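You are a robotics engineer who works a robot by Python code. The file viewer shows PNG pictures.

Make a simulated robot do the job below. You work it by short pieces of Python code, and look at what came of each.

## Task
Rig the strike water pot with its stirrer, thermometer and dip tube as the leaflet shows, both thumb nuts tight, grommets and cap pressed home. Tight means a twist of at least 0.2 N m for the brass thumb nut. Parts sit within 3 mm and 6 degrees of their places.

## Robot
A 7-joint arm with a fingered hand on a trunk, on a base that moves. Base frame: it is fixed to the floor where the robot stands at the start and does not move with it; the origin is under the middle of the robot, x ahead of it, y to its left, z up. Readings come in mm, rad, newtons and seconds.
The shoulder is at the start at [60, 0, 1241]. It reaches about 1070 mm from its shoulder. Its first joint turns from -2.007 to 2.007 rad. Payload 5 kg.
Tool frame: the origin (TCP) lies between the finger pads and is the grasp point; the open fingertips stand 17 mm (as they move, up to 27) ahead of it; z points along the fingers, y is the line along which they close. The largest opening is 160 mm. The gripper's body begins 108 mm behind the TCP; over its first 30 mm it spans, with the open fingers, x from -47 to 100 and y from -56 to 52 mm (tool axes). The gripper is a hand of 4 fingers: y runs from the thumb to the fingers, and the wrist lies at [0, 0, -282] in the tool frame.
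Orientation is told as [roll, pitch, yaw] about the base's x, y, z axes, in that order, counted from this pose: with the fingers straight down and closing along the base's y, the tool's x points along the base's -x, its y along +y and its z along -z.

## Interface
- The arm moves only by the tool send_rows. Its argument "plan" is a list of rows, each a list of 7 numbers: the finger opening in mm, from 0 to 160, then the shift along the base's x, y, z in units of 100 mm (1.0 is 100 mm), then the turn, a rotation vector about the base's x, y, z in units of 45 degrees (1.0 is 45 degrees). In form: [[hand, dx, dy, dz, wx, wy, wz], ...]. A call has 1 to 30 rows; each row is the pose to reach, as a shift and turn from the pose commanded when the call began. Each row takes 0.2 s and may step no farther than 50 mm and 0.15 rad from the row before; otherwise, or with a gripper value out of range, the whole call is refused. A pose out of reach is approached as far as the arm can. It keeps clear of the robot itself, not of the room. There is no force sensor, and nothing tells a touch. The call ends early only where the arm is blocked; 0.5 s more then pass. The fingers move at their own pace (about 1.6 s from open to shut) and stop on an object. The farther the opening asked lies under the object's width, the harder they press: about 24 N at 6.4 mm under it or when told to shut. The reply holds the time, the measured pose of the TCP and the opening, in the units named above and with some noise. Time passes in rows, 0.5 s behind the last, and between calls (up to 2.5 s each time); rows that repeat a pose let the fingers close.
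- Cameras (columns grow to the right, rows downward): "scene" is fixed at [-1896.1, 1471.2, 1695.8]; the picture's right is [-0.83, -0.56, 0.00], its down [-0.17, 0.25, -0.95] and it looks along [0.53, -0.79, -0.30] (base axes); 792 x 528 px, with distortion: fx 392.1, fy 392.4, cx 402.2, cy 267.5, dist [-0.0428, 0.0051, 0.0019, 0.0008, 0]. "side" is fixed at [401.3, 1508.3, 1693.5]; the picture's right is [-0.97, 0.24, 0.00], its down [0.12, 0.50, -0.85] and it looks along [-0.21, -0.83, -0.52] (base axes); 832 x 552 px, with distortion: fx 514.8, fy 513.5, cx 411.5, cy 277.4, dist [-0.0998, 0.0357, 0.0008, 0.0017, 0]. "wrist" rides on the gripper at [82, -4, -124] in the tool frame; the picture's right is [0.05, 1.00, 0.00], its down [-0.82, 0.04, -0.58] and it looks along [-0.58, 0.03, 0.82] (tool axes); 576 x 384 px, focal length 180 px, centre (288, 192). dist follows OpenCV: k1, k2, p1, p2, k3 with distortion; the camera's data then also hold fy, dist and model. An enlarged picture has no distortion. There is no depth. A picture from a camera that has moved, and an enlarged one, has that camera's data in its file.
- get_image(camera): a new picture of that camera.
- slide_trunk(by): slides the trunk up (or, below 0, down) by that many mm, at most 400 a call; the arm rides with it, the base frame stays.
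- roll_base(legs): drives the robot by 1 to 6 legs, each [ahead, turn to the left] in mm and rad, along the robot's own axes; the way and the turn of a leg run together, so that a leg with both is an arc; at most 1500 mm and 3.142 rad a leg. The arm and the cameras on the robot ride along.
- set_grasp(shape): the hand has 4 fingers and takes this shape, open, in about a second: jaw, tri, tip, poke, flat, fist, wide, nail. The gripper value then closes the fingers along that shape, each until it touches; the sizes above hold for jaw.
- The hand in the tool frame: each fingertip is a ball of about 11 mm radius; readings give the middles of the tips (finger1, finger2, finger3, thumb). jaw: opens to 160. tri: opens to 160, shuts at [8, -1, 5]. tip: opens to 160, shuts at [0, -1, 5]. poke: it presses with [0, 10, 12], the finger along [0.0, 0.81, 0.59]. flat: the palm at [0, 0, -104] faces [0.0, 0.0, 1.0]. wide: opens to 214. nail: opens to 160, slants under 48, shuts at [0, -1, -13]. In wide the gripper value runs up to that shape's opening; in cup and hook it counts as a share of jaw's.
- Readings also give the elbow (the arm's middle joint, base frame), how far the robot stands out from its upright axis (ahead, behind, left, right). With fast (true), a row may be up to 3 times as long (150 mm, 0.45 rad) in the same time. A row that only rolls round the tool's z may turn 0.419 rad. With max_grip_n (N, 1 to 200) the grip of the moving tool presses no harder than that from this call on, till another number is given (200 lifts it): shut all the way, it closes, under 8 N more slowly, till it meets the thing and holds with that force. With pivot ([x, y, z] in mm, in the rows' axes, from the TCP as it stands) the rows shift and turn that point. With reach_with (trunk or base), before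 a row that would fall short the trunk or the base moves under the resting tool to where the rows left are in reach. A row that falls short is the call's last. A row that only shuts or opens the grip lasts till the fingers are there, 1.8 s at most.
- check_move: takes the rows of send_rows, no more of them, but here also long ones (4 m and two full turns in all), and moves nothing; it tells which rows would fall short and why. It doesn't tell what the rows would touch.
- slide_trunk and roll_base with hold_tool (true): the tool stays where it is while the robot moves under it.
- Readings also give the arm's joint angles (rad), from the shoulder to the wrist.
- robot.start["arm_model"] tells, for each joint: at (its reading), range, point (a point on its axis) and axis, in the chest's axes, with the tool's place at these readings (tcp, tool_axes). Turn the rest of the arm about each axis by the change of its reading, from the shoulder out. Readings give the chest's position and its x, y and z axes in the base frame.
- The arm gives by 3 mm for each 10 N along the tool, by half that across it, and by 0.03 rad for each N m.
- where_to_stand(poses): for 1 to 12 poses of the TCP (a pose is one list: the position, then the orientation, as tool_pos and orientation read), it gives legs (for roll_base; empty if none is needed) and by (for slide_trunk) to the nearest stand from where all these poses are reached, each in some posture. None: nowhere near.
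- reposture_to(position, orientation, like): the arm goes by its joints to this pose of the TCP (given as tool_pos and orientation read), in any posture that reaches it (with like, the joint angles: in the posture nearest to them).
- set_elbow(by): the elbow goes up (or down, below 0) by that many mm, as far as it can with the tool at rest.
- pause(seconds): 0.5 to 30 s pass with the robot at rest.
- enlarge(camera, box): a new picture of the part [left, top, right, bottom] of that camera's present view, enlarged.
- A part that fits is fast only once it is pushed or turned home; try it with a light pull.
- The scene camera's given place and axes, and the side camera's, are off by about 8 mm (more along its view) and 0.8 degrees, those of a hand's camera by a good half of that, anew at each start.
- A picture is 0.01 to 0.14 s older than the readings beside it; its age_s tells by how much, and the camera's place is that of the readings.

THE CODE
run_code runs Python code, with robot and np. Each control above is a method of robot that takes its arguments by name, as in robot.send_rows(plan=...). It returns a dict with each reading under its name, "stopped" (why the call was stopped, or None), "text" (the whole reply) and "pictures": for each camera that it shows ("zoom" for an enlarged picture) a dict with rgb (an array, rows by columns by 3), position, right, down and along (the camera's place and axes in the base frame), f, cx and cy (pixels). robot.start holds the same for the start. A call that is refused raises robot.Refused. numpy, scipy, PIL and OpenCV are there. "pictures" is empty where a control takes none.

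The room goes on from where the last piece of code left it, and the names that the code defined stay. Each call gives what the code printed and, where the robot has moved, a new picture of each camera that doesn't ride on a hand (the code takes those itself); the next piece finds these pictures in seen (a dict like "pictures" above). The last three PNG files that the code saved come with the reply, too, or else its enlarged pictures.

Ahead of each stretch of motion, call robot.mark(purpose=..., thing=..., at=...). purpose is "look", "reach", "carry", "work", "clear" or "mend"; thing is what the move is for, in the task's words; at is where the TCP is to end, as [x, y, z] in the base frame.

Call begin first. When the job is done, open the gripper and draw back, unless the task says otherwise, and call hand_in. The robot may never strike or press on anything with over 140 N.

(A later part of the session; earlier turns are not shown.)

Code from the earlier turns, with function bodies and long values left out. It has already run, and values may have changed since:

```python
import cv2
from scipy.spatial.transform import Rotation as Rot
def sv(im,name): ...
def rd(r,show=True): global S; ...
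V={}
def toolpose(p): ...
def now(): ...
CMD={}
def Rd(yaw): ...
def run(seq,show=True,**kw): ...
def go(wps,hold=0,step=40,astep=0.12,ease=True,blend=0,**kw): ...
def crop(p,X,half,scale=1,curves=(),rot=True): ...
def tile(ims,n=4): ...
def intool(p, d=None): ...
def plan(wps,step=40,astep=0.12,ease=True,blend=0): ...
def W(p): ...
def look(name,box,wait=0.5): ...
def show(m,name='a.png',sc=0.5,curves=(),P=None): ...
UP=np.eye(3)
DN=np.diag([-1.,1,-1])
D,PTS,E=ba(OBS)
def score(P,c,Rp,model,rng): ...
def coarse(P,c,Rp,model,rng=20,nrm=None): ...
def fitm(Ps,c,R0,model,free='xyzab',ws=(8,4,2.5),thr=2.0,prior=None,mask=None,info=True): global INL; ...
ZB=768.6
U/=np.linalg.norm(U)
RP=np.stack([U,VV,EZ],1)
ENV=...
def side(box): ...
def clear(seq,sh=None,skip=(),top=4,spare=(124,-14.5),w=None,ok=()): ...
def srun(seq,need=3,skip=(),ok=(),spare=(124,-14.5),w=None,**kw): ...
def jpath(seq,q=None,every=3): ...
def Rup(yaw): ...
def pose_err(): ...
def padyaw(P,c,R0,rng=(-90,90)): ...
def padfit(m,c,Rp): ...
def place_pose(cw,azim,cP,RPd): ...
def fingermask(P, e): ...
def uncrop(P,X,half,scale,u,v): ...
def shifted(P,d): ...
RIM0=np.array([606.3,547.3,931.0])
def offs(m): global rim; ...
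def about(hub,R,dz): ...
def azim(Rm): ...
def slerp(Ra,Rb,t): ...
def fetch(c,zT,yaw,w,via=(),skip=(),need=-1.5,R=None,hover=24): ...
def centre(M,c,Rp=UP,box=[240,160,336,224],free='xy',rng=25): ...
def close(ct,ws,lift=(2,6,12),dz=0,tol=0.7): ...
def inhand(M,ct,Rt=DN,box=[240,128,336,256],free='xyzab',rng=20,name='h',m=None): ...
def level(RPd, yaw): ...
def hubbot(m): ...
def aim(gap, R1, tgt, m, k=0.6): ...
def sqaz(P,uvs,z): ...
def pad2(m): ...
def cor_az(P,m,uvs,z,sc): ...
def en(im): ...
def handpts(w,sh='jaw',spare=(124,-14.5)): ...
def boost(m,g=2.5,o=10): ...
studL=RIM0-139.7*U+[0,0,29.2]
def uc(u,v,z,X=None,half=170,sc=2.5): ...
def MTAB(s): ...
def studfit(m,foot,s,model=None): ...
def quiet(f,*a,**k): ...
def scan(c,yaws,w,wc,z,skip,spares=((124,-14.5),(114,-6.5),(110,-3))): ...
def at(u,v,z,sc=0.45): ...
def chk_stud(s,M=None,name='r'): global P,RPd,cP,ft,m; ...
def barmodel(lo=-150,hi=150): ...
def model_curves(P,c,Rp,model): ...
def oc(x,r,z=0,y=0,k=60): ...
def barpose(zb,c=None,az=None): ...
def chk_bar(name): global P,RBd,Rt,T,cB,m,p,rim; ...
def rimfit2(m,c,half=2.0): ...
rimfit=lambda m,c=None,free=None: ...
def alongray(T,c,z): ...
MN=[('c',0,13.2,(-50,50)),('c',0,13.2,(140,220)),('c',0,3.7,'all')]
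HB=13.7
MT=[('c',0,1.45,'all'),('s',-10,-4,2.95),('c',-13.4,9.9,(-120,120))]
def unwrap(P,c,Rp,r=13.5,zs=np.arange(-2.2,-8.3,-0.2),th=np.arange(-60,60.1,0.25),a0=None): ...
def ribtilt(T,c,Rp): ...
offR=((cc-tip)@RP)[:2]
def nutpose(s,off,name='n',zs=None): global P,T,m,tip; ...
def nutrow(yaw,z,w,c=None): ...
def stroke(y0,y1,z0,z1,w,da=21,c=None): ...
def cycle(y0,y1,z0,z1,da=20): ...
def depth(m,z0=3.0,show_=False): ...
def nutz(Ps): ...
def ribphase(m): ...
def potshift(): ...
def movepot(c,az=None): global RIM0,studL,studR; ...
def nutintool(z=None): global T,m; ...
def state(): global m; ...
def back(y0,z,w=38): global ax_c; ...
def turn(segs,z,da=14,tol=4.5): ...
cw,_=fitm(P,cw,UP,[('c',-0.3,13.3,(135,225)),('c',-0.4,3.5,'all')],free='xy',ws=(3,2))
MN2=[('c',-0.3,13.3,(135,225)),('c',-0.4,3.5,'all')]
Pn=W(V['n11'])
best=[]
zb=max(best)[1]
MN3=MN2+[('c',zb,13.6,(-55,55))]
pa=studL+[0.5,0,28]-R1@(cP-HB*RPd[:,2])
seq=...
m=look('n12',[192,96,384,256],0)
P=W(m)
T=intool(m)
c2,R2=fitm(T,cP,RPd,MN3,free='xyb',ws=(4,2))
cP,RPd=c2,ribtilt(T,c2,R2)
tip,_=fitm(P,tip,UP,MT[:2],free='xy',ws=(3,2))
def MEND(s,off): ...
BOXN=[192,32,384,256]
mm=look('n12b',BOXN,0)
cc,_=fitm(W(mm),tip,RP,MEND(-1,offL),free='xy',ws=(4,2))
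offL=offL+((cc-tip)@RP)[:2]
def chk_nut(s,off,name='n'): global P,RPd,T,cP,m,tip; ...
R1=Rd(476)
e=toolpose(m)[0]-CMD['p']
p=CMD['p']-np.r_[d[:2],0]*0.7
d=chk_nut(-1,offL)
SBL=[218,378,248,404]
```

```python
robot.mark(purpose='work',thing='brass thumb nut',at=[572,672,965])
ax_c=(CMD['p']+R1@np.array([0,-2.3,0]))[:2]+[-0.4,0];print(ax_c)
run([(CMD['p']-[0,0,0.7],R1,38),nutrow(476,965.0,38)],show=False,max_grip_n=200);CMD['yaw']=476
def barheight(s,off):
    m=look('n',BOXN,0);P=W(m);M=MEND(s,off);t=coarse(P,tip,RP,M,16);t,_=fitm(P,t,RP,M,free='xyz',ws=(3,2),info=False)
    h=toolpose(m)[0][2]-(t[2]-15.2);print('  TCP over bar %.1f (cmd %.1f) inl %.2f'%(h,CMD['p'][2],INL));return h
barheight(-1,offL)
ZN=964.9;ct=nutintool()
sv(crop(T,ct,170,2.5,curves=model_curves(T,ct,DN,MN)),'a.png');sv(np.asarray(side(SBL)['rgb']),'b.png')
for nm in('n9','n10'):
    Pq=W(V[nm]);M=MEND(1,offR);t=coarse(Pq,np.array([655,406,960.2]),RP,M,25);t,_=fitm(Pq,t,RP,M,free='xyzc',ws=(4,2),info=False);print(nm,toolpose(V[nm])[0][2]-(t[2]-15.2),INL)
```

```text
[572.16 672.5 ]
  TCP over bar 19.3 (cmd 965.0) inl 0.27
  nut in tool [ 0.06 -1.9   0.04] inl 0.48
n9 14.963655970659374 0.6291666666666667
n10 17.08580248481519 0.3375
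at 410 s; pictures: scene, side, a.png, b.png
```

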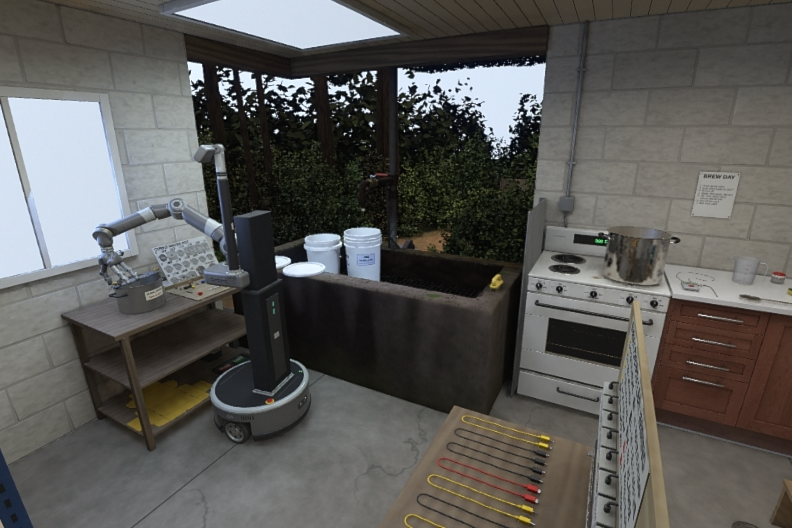

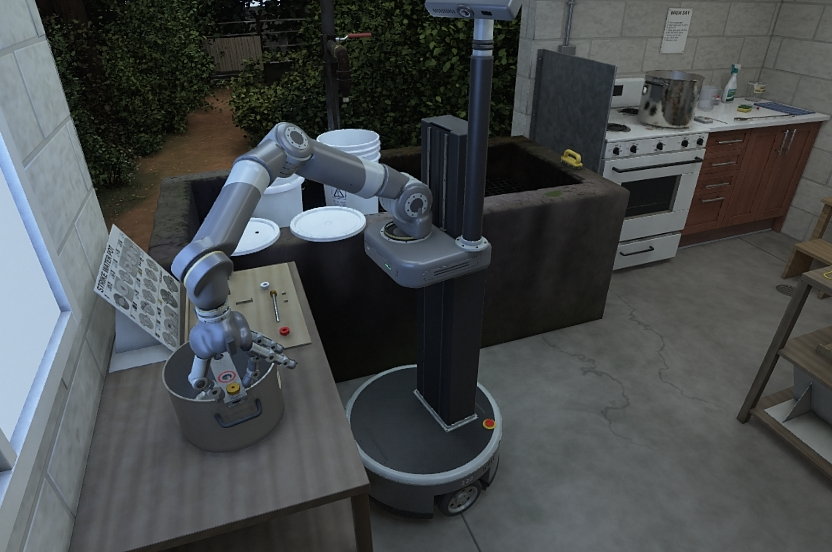

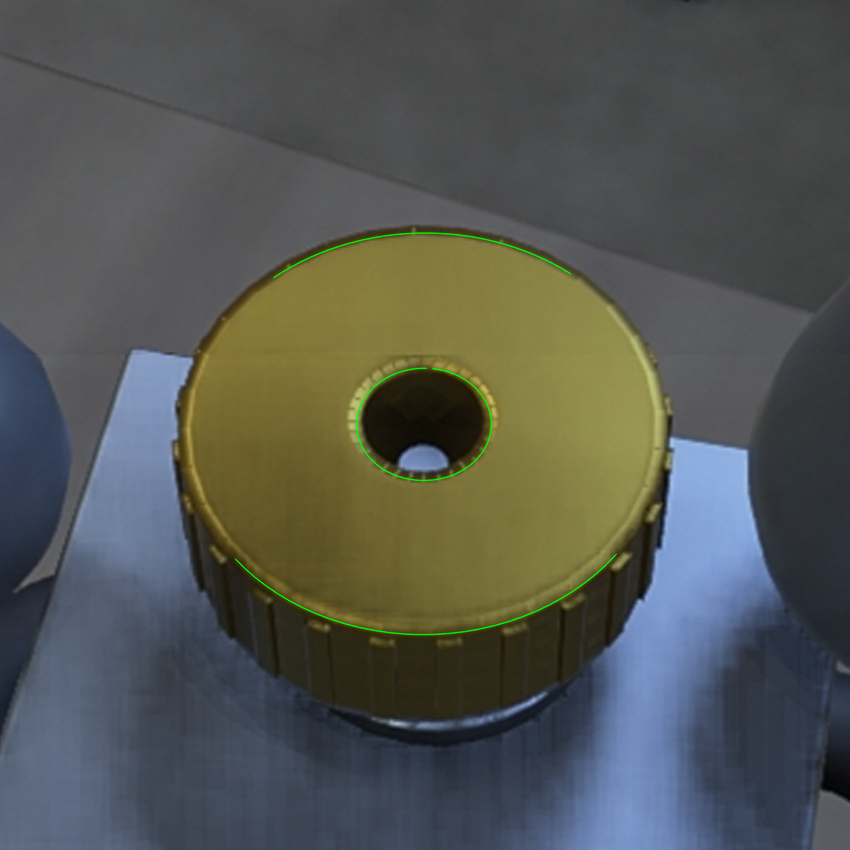

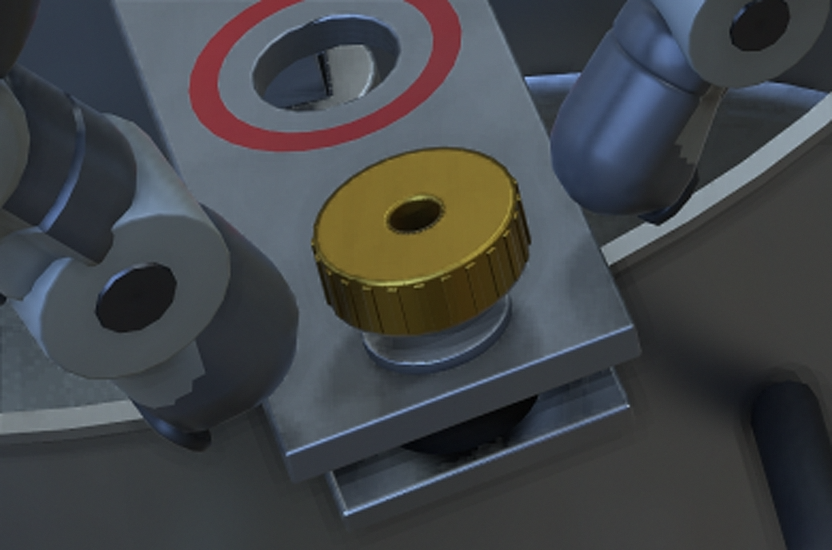

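```python
clear(stroke(476,226,964,964,38),skip=('studL','bar','tabL','pot'));clear(stroke(476,226,964,964,16),skip=('studL','bar','tabL','pot'),spare=(95,4),w=26)
def potshift():
    Ps=side([195,325,235,355]);M=[('c',0,18.8,'all'),('c',0,14.9,'all')]
    c=coarse(Ps,RIM0+77.7*U+[0,0,14],UP,M,60);c,_=fitm(Ps,c,UP,M,free='xy',ws=(4,2),info=False);return c[:2].round(1).tolist(),round(INL,2)
print(potshift())
IM=[]
run([nutrow(476,964.6,16)],show=False)
ph0,c0=state()
run(stroke(476,226,964.6,964.4,16,da=20),show=False);CMD['yaw']=226
state();barheight(-1,offL);print(potshift())
sv(tile(IM,2),'a.png');sv(np.asarray(side(SBL)['rgb']),'b.png')
```

```text
clear: f3-shaft 18.5@12, f2-shaft 76.7@12, f1-shaft 78.4@12, body-shaft 124.0@12
  clear: f3-shaft 26.1@12, f2-shaft 78.7@12, f1-shaft 81.5@12, body-shaft 124.0@12
fit lost
([626.4, 467.7], np.float64(0.05))
  yaw 476 rib -6.1 nut [-0.5 -1.8] yaw err -1.6 pos err [ 0.1  0.9 -1.6] [-0.7, 18.2, 4.9] [-0.3, -23.2, 3.0]
  yaw 226 rib -3.3 nut [ 0.2 -1.6] yaw err -2.8 pos err [-2.2  0.5 -2. ] [-0.7, 18.2, 4.9] [-0.3, -23.2, 3.0]
  TCP over bar 17.6 (cmd 964.4) inl 0.16
fit lost
([642.4, 460.0], np.float64(0.16))
at 415 s; pictures: scene, side, a.png, b.png
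```

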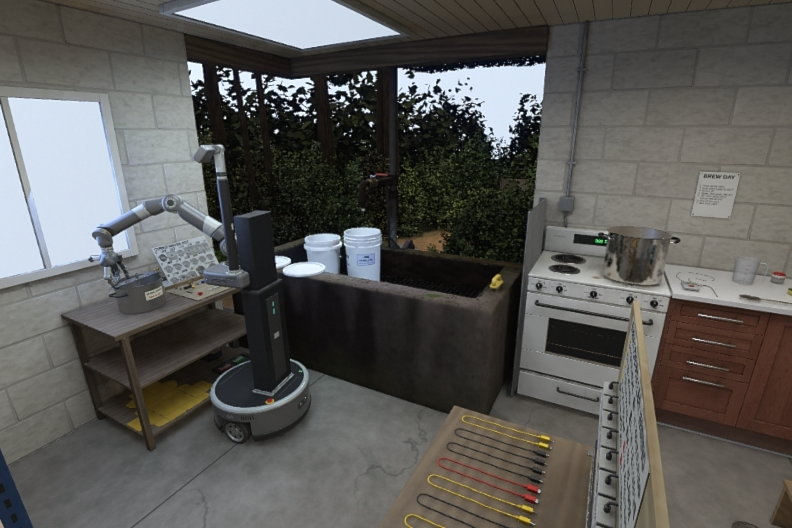

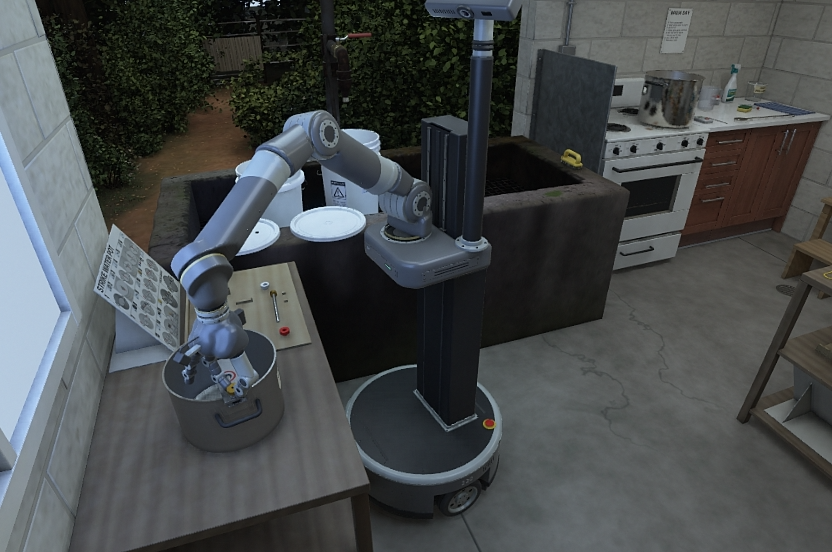

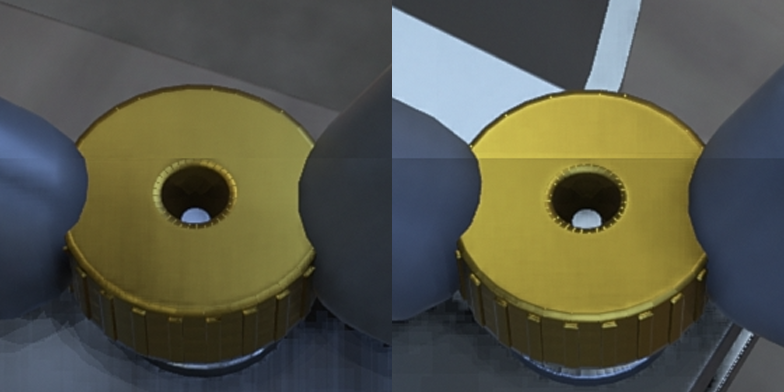

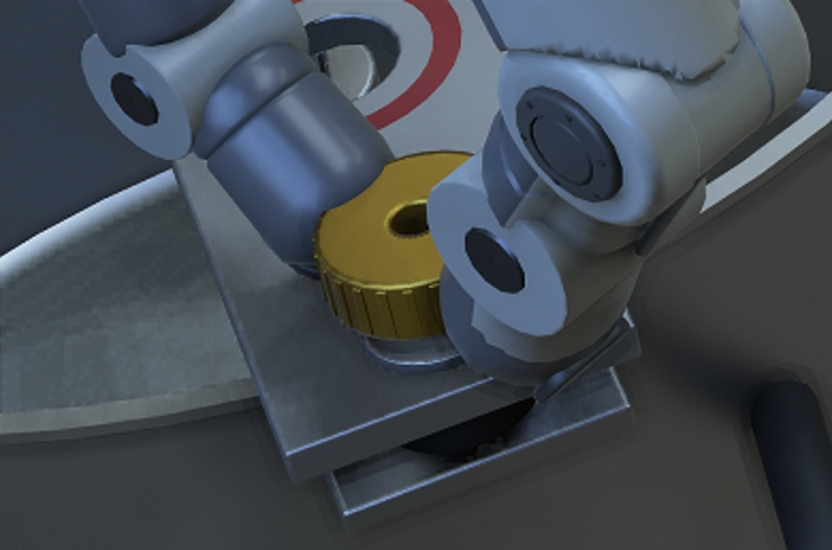

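```python
PB=[212,400,268,437];REF=cv2.cvtColor(np.asarray(side(PB)['rgb']),cv2.COLOR_RGB2GRAY).astype(np.float32)
def potshift():
    g=cv2.cvtColor(np.asarray(side(PB)['rgb']),cv2.COLOR_RGB2GRAY).astype(np.float32)
    t=REF[120:430,150:700];r=cv2.matchTemplate(g,t,cv2.TM_CCOEFF_NORMED);_,v,_,loc=cv2.minMaxLoc(r)
    return (round((loc[0]-150)/6.2,1),round((loc[1]-120)/4.5,1),round(v,2))
IM=[]
for k in range(4):
    ZN=964.2-0.7*k
    back(476,964.2)
    run(stroke(476,226,964.4,964.4,16,da=20),show=False);CMD['yaw']=226
    ph,c=state();ps=potshift();print('  pot',ps)
    ye=Rot.from_matrix(toolpose(m)[1]@CMD['R'].T).as_rotvec()[2]*1000
    if ye>4 or abs(c[0]-0.5)>3 or abs(ps[0])>2 or abs(ps[1])>2: break
barheight(-1,offL)
sv(tile(IM,4),'a.png');sv(np.asarray(side(SBL)['rgb']),'b.png')
```

```text
nut in tool [ 0.13 -2.43  0.18] inl 0.39
  yaw 226 rib -5.2 nut [ 0.4 -1.8] yaw err -0.9 pos err [-1.   1.6 -2. ] [-0.4, 18.5, 5.3] [-0.1, -24.0, 2.4]
  pot (0.0, 0.0, 0.99)
  nut in tool [ 1.36 -3.05 -1.34] inl 0.30
  recentred [ 1.9  -0.36]
  yaw 226 rib -7.4 nut [ 0.  -2.5] yaw err -6.0 pos err [-1.1  1.5 -1.1] [-0.4, 18.0, 5.3] [-0.5, -23.5, 3.4]
  pot (0.0, 0.0, 0.99)
  nut in tool [-1.12 -1.2   1.79] inl 0.39
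  recentred [-0.85  1.05]
  yaw 226 rib -5.3 nut [ 0.3 -1.1] yaw err 1.2 pos err [-1.3  1.7 -1.7] [0.0, 18.8, 4.5] [0.5, -23.3, 3.3]
  pot (0.0, 0.0, 0.99)
  nut in tool [ 0.45 -2.32  1.58] inl 0.37
  yaw 226 rib -7.2 nut [ 1.4 -1.6] yaw err -8.0 pos err [ 0.3  1.1 -0.9] [0.7, 18.5, 5.4] [0.1, -23.1, 3.4]
  pot (0.0, 0.0, 0.99)
  TCP over bar 17.8 (cmd 964.4) inl 0.32
at 454 s; pictures: scene, side, a.png, b.png
```

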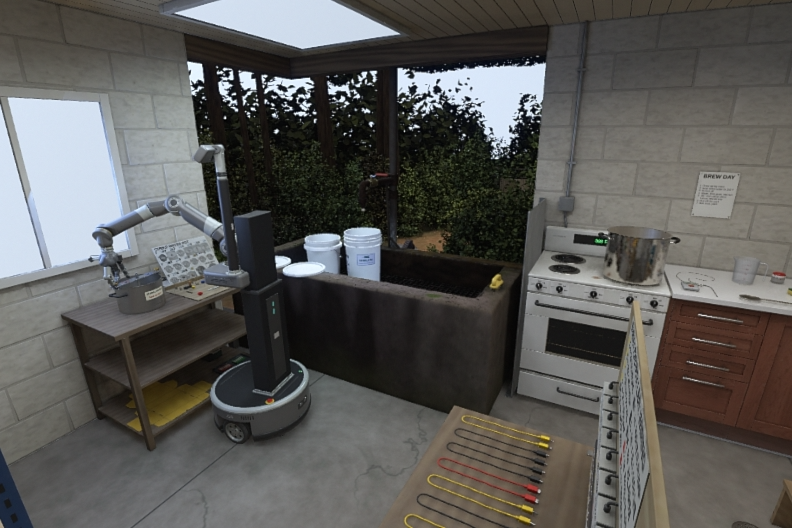

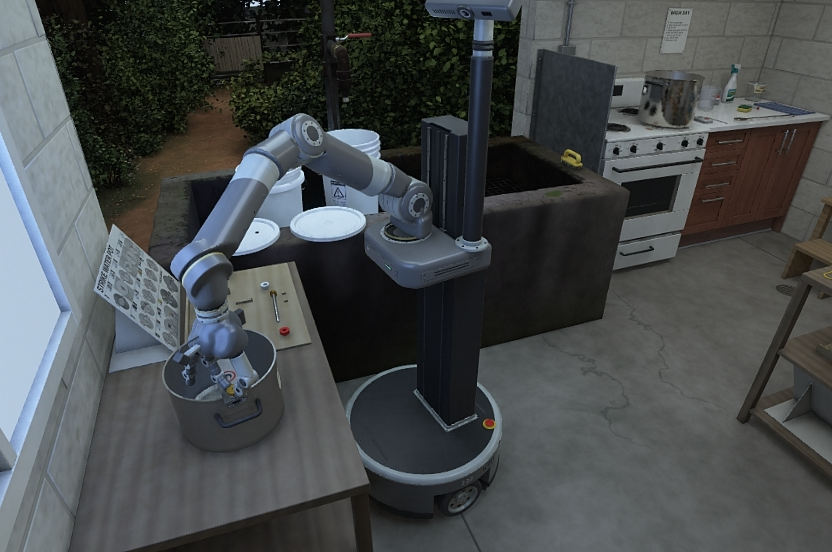

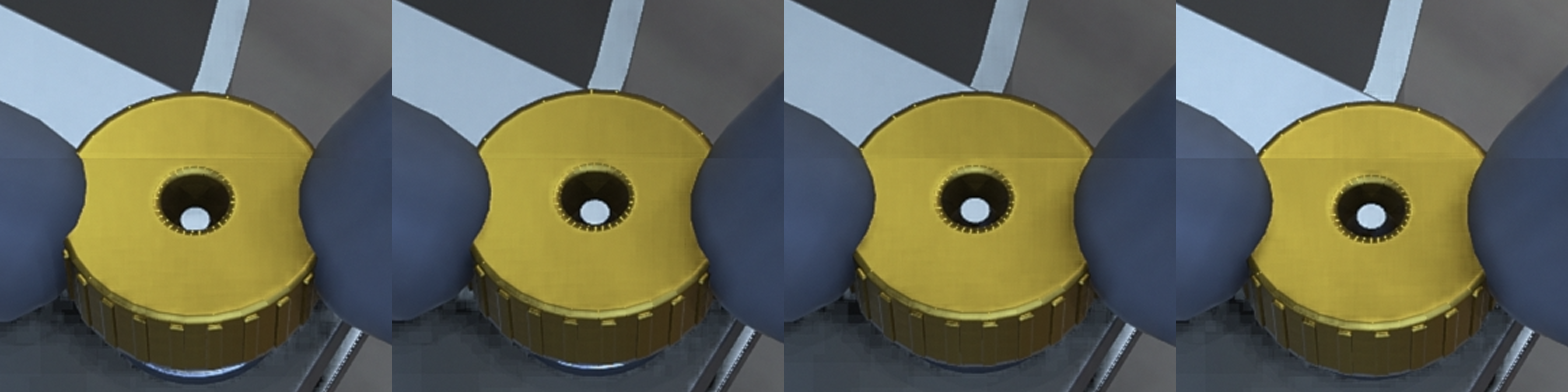

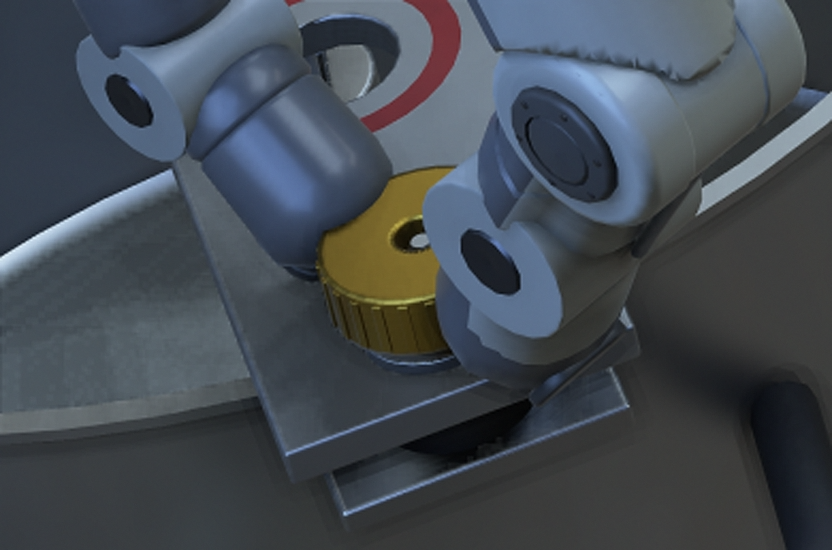

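```python
IM=[];ZN=961.4
back(476,963.8)
ok=turn([378.5,326,273.5,226],964.1,da=16)
print(ok,potshift());sv(tile(IM,3),'a.png');sv(np.asarray(side(SBL)['rgb']),'b.png')
```

```text
nut in tool [-0.67 -1.34  1.75] inl 0.36
  yaw 476 rib -0.5 nut [ 0.2 -1.3] yaw err 2.1 pos err [ 0.6 -1.4 -0.8] [-0.1, 18.5, 4.7] [0.4, -22.5, 3.2]
  yaw 378 rib -6.6 nut [ 0.7 -1.4] yaw err -5.1 pos err [-1.7  0.4 -0.6] [-0.1, 18.5, 4.7] [0.4, -22.5, 3.2]
  slip -6.1
False (-0.3, 0.2, 0.28)
at 462 s; pictures: scene, side, a.png, b.png
```

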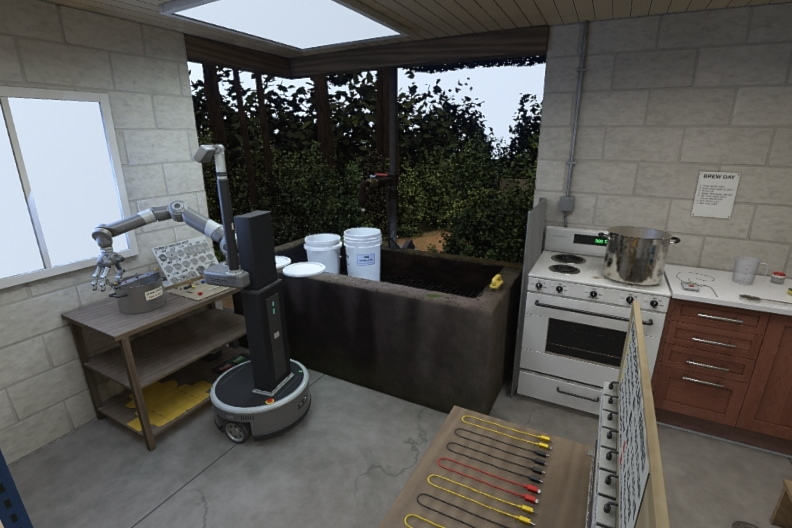

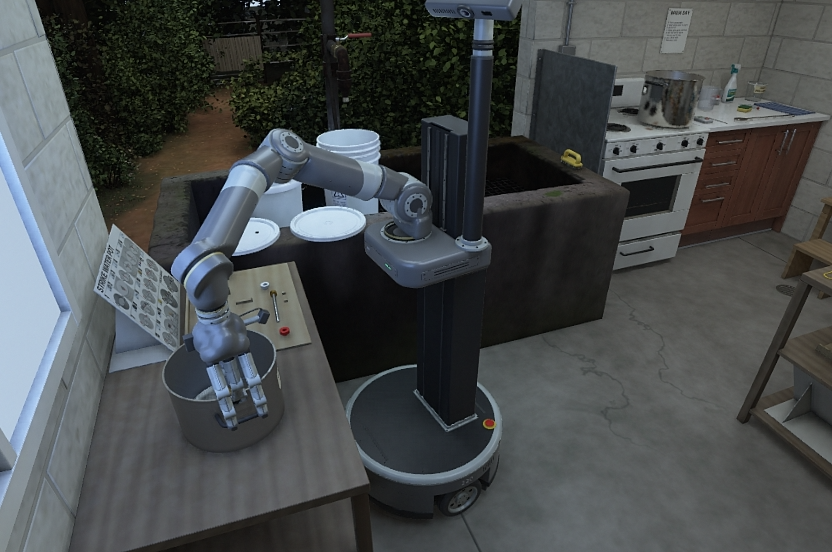

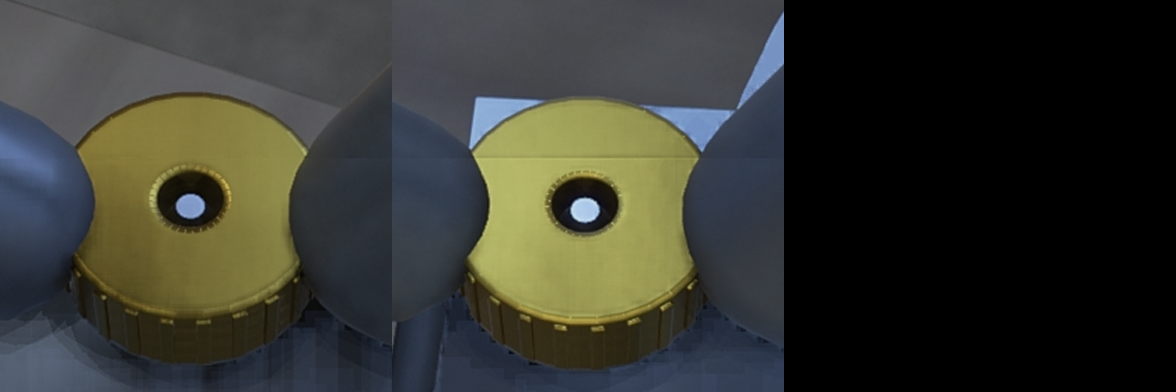

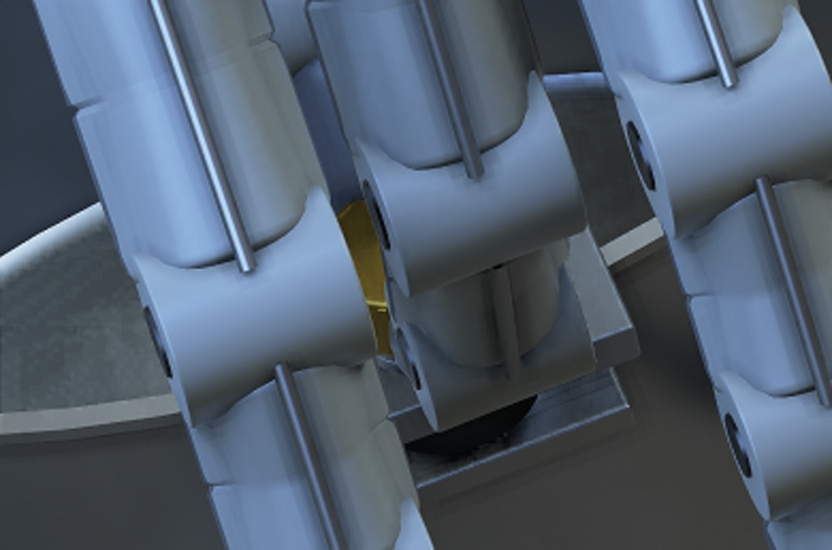

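```python
IM=[]
ok=turn([330,292,258,226],964.1,da=16,tol=99)
print(ok,potshift());sv(tile(IM,3),'a.png');sv(np.asarray(side(SBL)['rgb']),'b.png')
```

```text
yaw 378 rib -6.6 nut [ 0.7 -1.4] yaw err -5.1 pos err [-1.7  0.4 -0.6] [-0.1, 18.5, 4.7] [0.4, -22.5, 3.2]
  yaw 330 rib -7.4 nut [ 0.6 -1.7] yaw err -10.0 pos err [-1.8  0.2 -1.3] [0.2, 17.8, 5.3] [-0.5, -24.1, 3.8]
  yaw 292 rib 6.9 nut [ 1.  -1.6] yaw err -0.7 pos err [-1.9  0.6 -0.2] [0.2, 19.5, 5.0] [-0.2, -22.8, 3.1]
  yaw 258 rib -7.0 nut [ 0.8 -1.7] yaw err -3.4 pos err [-1.3  1.8 -0.5] [-0.2, 17.9, 5.3] [0.2, -23.9, 3.9]
  yaw 226 rib -6.9 nut [ 1.  -1.9] yaw err 0.9 pos err [ 1.   1.5 -0.9] [0.3, 18.1, 4.9] [0.2, -23.9, 3.9]
True (-0.3, 0.2, 0.99)
at 466 s; pictures: scene, side, a.png, b.png
```

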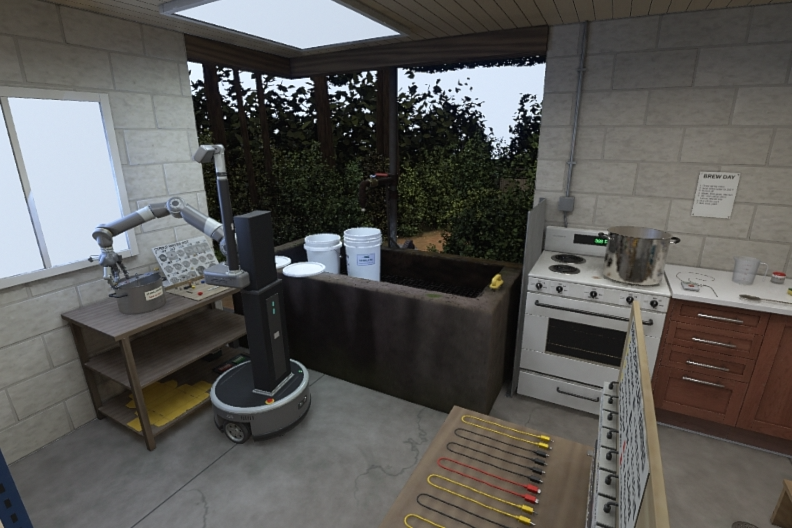

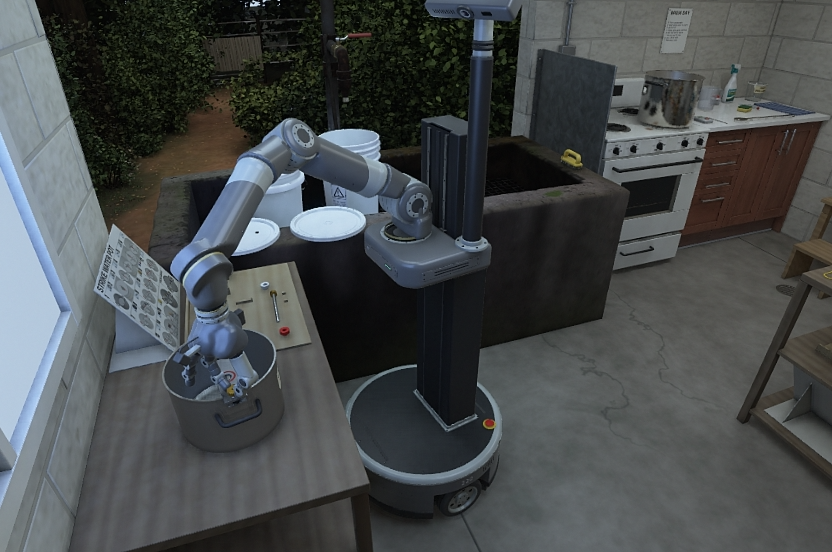

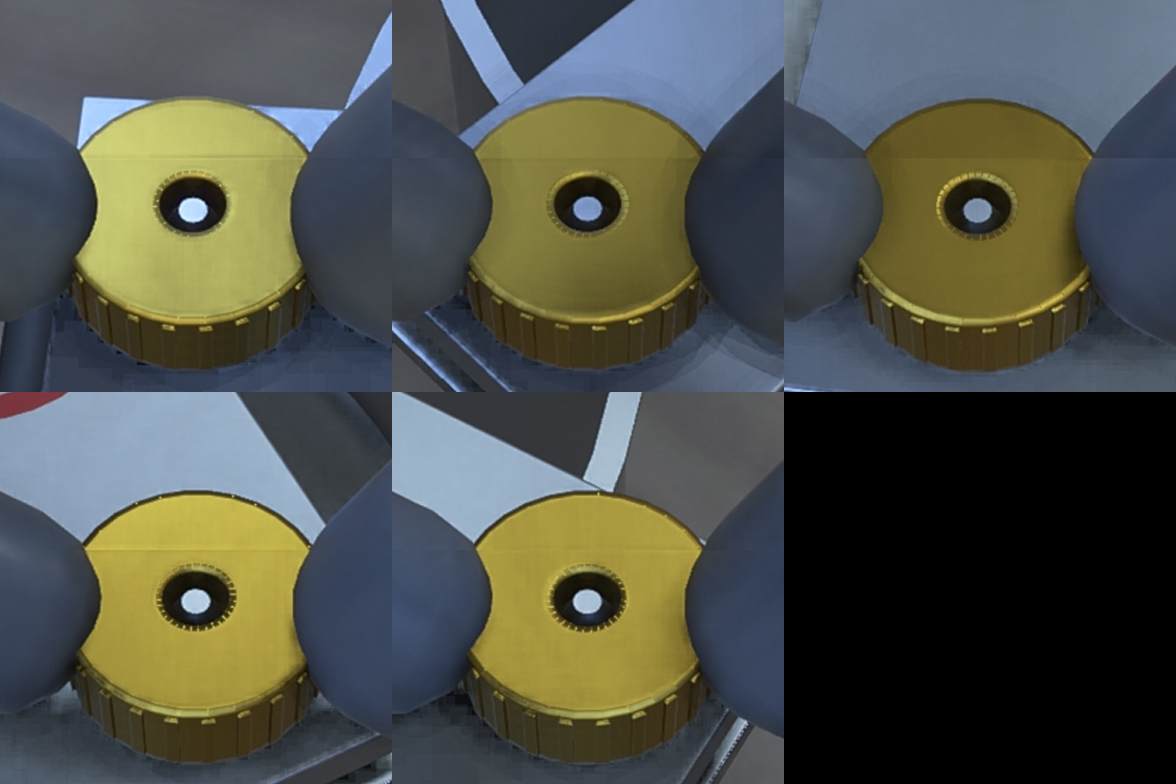

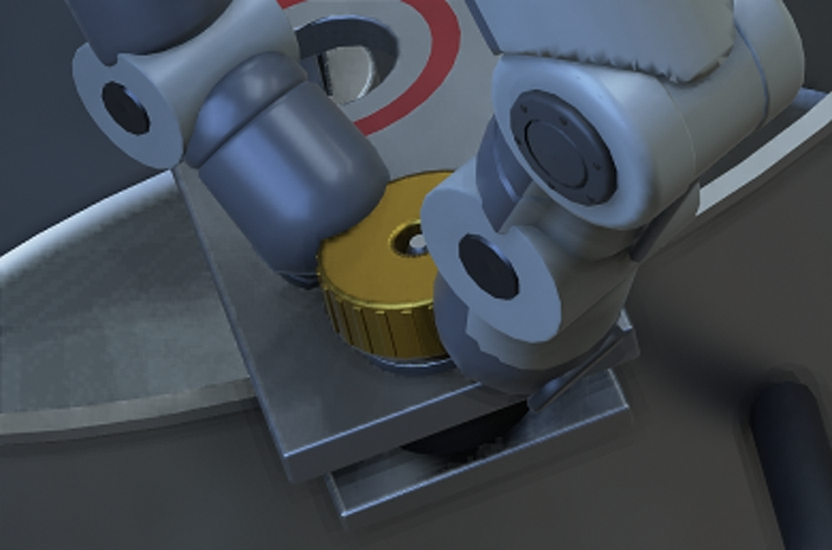

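```python
IM=[];ZN=960.9
back(375,963.7)
ok=turn([345,315,288,262,240],964.0,da=15,tol=99)
print(ok,potshift());sv(tile(IM,3),'a.png');sv(np.asarray(side(SBL)['rgb']),'b.png')
```

```text
nut in tool [ 1.08 -1.15  0.76] inl 0.27
  yaw 375 rib -4.0 nut [ 1.3 -1. ] yaw err -1.4 pos err [-1.3 -1.6 -2.2] [-0.7, 19.4, 4.4] [0.6, -23.6, 4.1]
  yaw 345 rib 0.7 nut [ 1.3 -1.5] yaw err 2.6 pos err [-1.3 -0.7 -2. ] [-0.7, 19.4, 4.4] [-0.3, -22.7, 3.1]
  yaw 315 rib -7.0 nut [ 2.  -1.3] yaw err 3.2 pos err [-1.2 -1.3 -1.7] [0.4, 19.3, 5.9] [0.1, -23.1, 3.7]
  yaw 288 rib -1.1 nut [ 2.3 -1.1] yaw err 7.9 pos err [-1.1  0.2 -0.7] [0.3, 20.2, 6.0] [0.1, -23.1, 3.7]
  slip 5.8
False (-0.3, 0.2, 0.99)
at 474 s; pictures: scene, side, a.png, b.png
```

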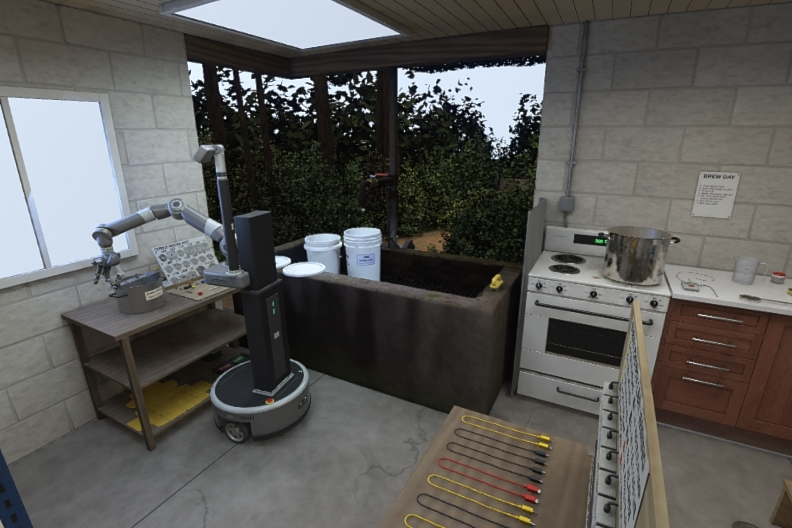

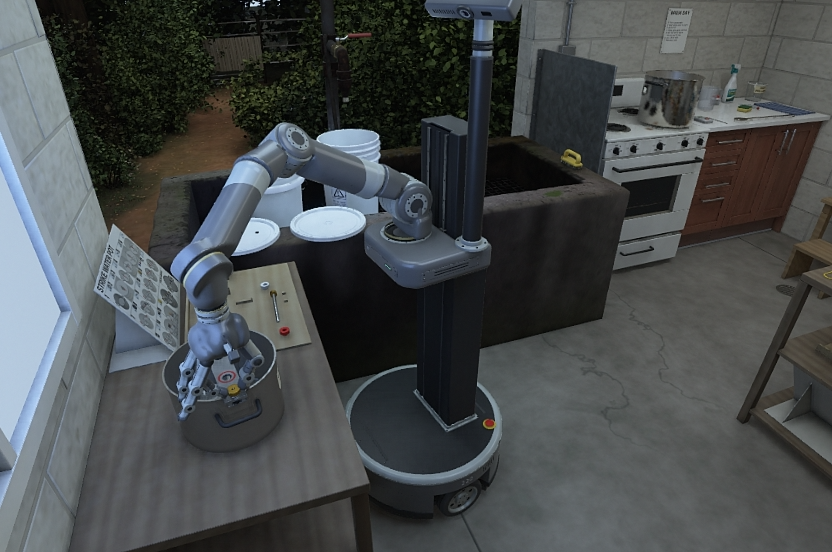

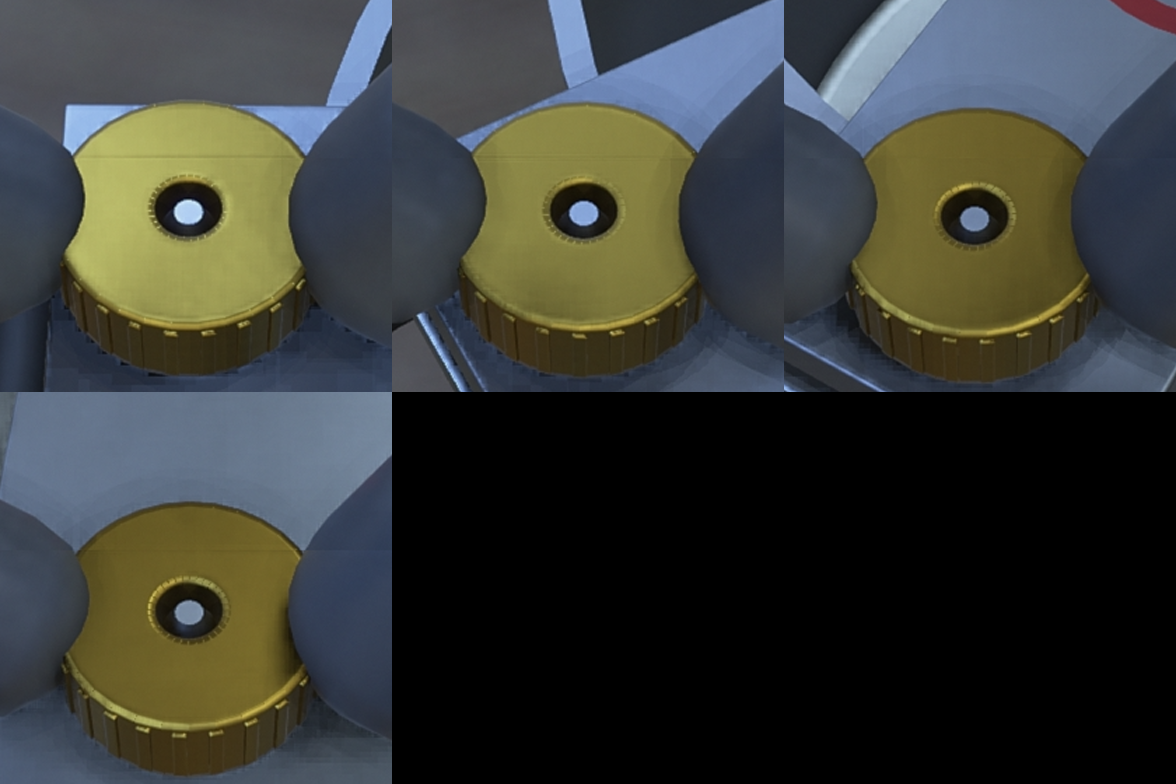

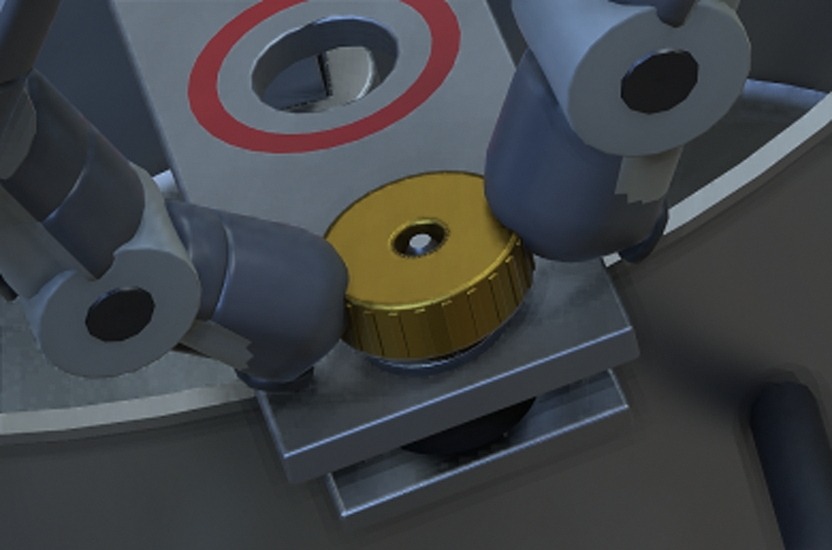

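```python
IM=[];ph0,c0=state()
for y1 in(278,268,259):
    run([nutrow((y1+CMD['yaw'])/2,964.0,16),nutrow(y1,964.0,16)],show=False);CMD['yaw']=y1;ph,c=state();ps=potshift();print('  pot',ps)
    ye=Rot.from_matrix(toolpose(m)[1]@CMD['R'].T).as_rotvec()[2]*1000
    if ye>12 or abs(ps[0])>1.2 or np.linalg.norm(c-c0)>2: break
sv(tile(IM,4),'a.png')
```

```text
yaw 288 rib -1.2 nut [ 2.3 -1.1] yaw err 7.9 pos err [-1.1  0.2 -0.7] [0.3, 20.2, 6.0] [0.1, -23.1, 3.7]
  yaw 278 rib 5.4 nut [ 0.3 -1. ] yaw err 11.0 pos err [-2.8  2.8 -0.2] [0.3, 20.2, 6.0] [0.1, -23.7, 3.3]
  pot (-0.3, 0.2, 0.99)
at 475 s; pictures: scene, side, a.png
```

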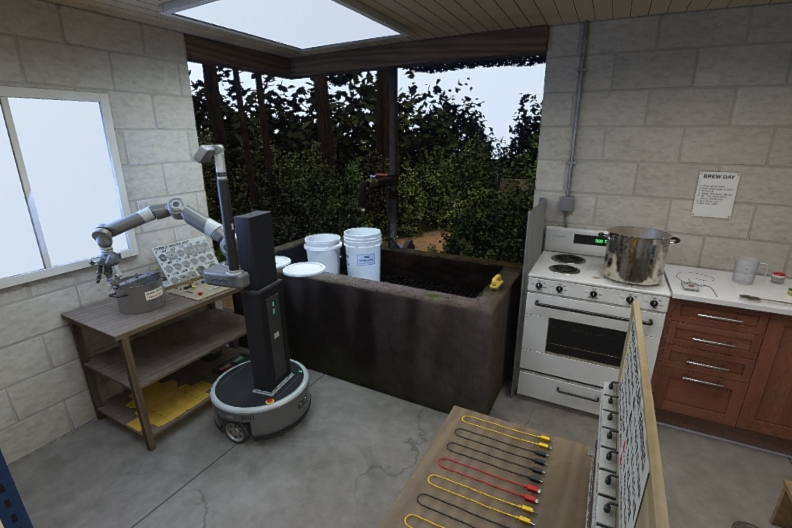

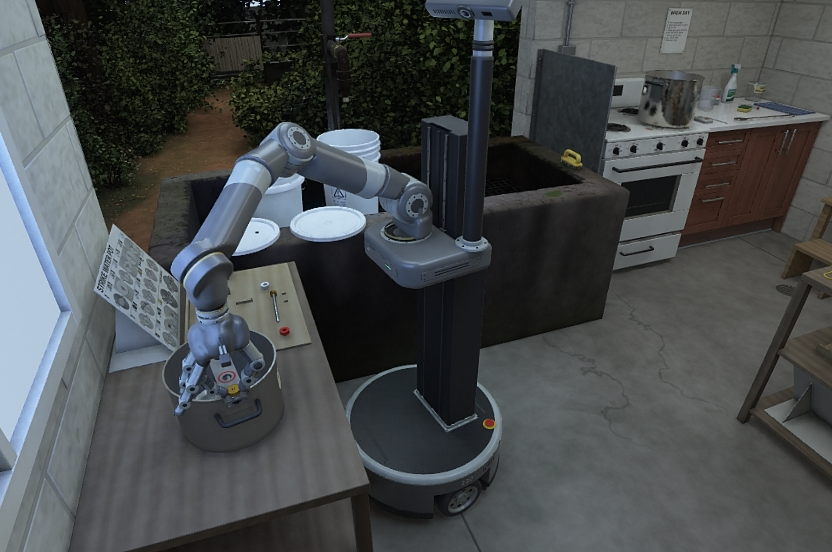

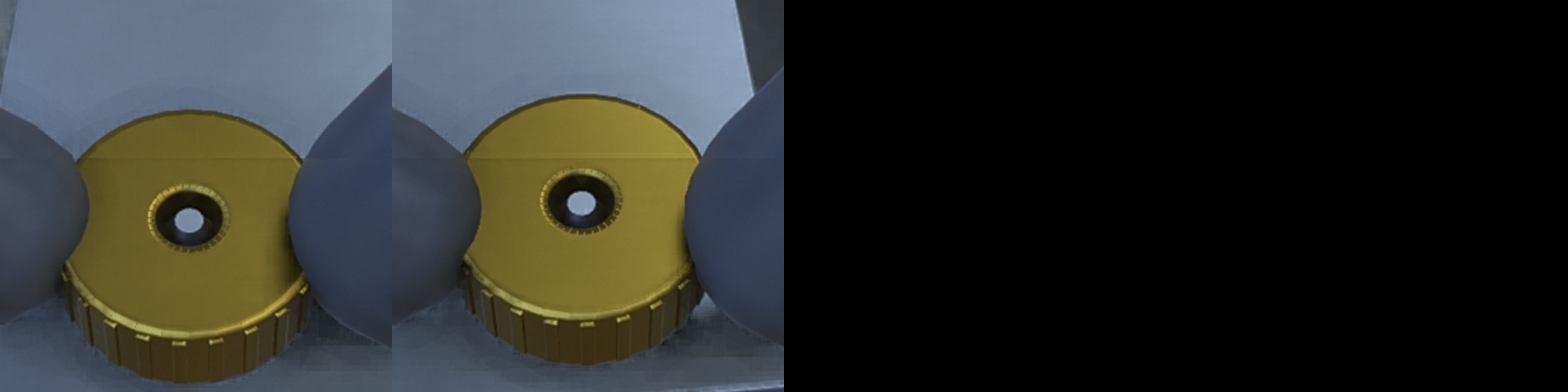

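```python
R_a=now()[1]
robot.mark(purpose='clear',thing='brass thumb nut',at=[572,660,1010])
run([nutrow(278,964.0,40)])
R_b=now()[1];dy=Rot.from_matrix(R_a@R_b.T).as_rotvec()[2];print('spring back mrad',dy*1000,'-> Nm',dy/0.03)
m=look('n13',[32,0,544,384],0);P=W(m);show(m,'a.png',0.4)
sv(np.asarray(side(SBL)['rgb']),'b.png')
for k in('gblue','gred','gwh'):
    print(k);scan(PTS[k],range(150,400,15),40,26,ZB+16.8,('board','table',k),spares=((124,-14.5),(110,-3),(95,4)))
```

```text
t 476.2 pos [573.2, 672.7, 963.8] ori [0.002, 0.002, -1.429] w 40.6 q [-0.017, 0.955, 0.874, 1.255, -1.148, 1.477, 0.604]  
 cam-tool [573.35 673.81 963.69] err [-1.06  0.82 -0.31] rot err mrad [ 1.49 -0.96  0.13]
spring back mrad 10.920447969816706 -> Nm 0.36401493232722354
gblue
150 clear: th-crC -6.6@0, f1-therm 2.7@0 | clear: f1-therm -4.9@2, f3-sup-1 -3.9@0
165 clear: th-crC -10.5@0, f1-thcA 0.3@0 | clear: th-crC -5.3@0, f3-sup-1 14.0@0
180 clear: th-crC -11.3@0, f3-therm -1.6@0 | clear: th-crC -6.9@0, f3-therm -1.8@2
195 clear: th-crC -10.4@0, f1-dip -0.9@0 | clear: th-crC -6.6@0, f1-dip -0.9@1
210 clear: th-crC -1.5@0, f1-dip 5.7@0 | clear: f1-dip -10.3@0, th-crC -1.0@0
225 clear: f1-rail -4.7@0, f3-dip -3.9@0 | clear: f1-rail -0.2@0, f1-dip 5.8@0
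240 clear: f3-rail 1.7@0, f1-leaflet 5.6@0 | clear: f3-dip -13.8@1, f1-rail -11.5@0
255 clear: f3-rail -3.7@0, f1-leaflet -1.5@0 | clear: f1-rail -14.1@0, f3-dip 0.0@0
270 clear: f1-leaflet -1.4@0, f3-leaflet 3.8@0 | clear: f1-rail -14.5@0, f3-rail -8.4@0
285 clear: f3-leaflet -2.1@0, f1-rail 5.1@0 | clear: f3-rail -14.3@0, f1-rail -5.9@0
300 clear: f1-rail -4.7@0, f3-leaflet -0.5@0 | clear: f3-rail -14.6@0, f1-rail 8.7@0
315 clear: f2-crC -1.1@0, f3-rail 3.7@0 | clear: f3-rail -9.5@0, f2-crC 1.3@0
330 clear: f2-crC -7.5@0, f3-rail -4.7@0 | clear: f2-crC -4.1@0, f3-rail 3.2@0
345 clear: f2-crC -10.3@0, f1-knob -2.9@0 | clear: f1-knob -17.3@0, f1-crank -13.8@0
360 clear: f2-crC -11.9@0, f1-knob 7.0@0 | clear: f1-cap -10.8@0, f2-crC -8.5@0
375 clear: f2-crC -9.3@0, f3-knob -2.0@0 | clear: f3-crank -8.1@0, f3-knob -8.0@0
390 clear: f2-crC -0.3@0, f3-knob 4.3@0 | clear: f3-knob -5.6@0, f3-crank -4.5@0
gred
150 clear: | clear: f1-well 26.9@0, f2-well 36.8@0
165 clear: f1-well 19.1@0, f2-well 26.5@0 | clear: f1-well 1.8@0, f2-well 28.9@0
180 clear: f1-well 7.8@0, f2-well 18.8@0 | clear: f1-well -6.6@0, f2-well 21.9@0
195 clear: f3-well 14.7@0, f2-well 15.0@0 | clear: f3-well 10.2@0, f1-well 16.0@0
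210 clear: f3-well 10.0@0, f2-well 17.3@0 | clear: f3-well -10.6@0, f2-well 20.5@0
225 clear: f2-well 24.3@0, f3-well 32.9@0 | clear: f3-well 8.4@0, f2-well 26.8@0
240 clear: f1-cap 19.2@0, f3-cap 56.6@0 | clear: f1-sup1 14.9@0, f2-sup1 38.3@0
255 clear: f1-sup1 12.9@0, f2-sup1 27.5@0 | clear: f1-sup1 -8.0@0, f2-sup1 30.8@0
270 clear: f1-sup1 15.2@0, f3-cap 19.8@0 | clear: f1-sup1 7.0@0, f3-sup1 23.1@0
285 clear: f3-sup1 10.9@0, f2-sup1 24.1@0 | clear: f3-sup1 -1.6@0, f2-sup1 28.0@0
300 clear: f3-sup1 19.1@0, f2-sup1 30.4@0 | clear: f3-sup1 -1.4@0, f2-sup1 33.1@0
315 clear: | clear: f3-sup1 23.4@0, f2-sup1 41.6@0
330 clear: | clear:
345 clear: th-well 26.5@0, f2-well 78.7@0 | clear: th-well 29.9@0, f2-well 72.3@0
360 clear: th-well 20.2@0, f2-well 81.0@0 | clear: th-well 24.8@0, f2-well 74.2@0
375 clear: th-well 17.3@0, f2-well 81.9@0 | clear: th-well 22.6@0, f2-well 74.9@0
390 clear: th-well 19.0@0, f2-well 81.4@0 | clear: th-well 23.9@0, f2-well 74.5@0
gwh
150 clear: th-wellc 29.2@0, f2-wellc 55.9@0 | clear: th-wellc 28.7@0, f2-wellc 50.9@0
165 clear: th-wellc 19.7@0, th-well 29.9@0 | clear: th-wellc 20.4@0, f2-wellc 54.8@0
180 clear: th-wellc 10.0@0, th-well 21.4@0 | clear: th-wellc 12.4@0, th-well 24.4@0
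195 clear: th-wellc 2.0@0, th-well 14.5@0 | clear: th-wellc 5.9@0, th-well 18.9@0
210 clear: th-wellc -2.0@0, th-well 11.3@0 | clear: th-wellc 3.0@0, th-well 16.4@0
225 clear: f1-therm -0.7@0, th-wellc 0.1@0 | clear: th-wellc 4.5@0, f1-therm 13.9@2
240 clear: f1-therm -1.4@0, th-wellc 7.2@0 | clear: f1-therm 2.6@2, th-wellc 10.0@0
255 clear: f3-therm -2.9@0, f1-thcA 3.1@0 | clear: f1-therm -2.2@2, f1-thcA -1.4@0
270 clear: f3-therm 0.2@0, f1-therm 4.5@0 | clear: f1-therm -0.3@2, f3-therm 5.7@2
285 clear: f3-thcA -0.1@0, f3-therm 5.1@0 | clear: f3-therm -1.4@2, f3-thcA 2.5@0
300 clear: f3-therm 4.0@0, f1-sup-1 12.7@0 | clear: f1-sup-1 -6.8@0, f3-therm -1.7@2
315 clear: f3-therm 21.1@0, f1-sup-1 21.5@0 | clear: f1-sup-1 -4.3@0, f3-therm 11.0@2
330 clear: f3-sup-1 12.1@0, f2-sup-1 27.5@0 | clear: f3-sup-1 -0.8@0, f1-sup-1 8.0@0
345 clear: f2-wellc 21.0@0, f3-sup-1 24.2@0 | clear: f3-sup-1 -7.9@0, f1-well 15.4@0
360 clear: f1-well 7.5@0, f2-wellc 10.2@0 | clear: f1-well -9.7@0, f3-sup-1 3.4@0
375 clear: f2-wellc 0.2@0, f2-well 12.9@0 | clear: f1-well 1.2@0, f2-wellc 2.9@0
390 clear: f2-wellc -4.5@0, f3-well 6.2@0 | clear: f3-well -1.6@0, f2-wellc -1.0@0
at 476 s; pictures: scene, side, a.png, b.png
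```

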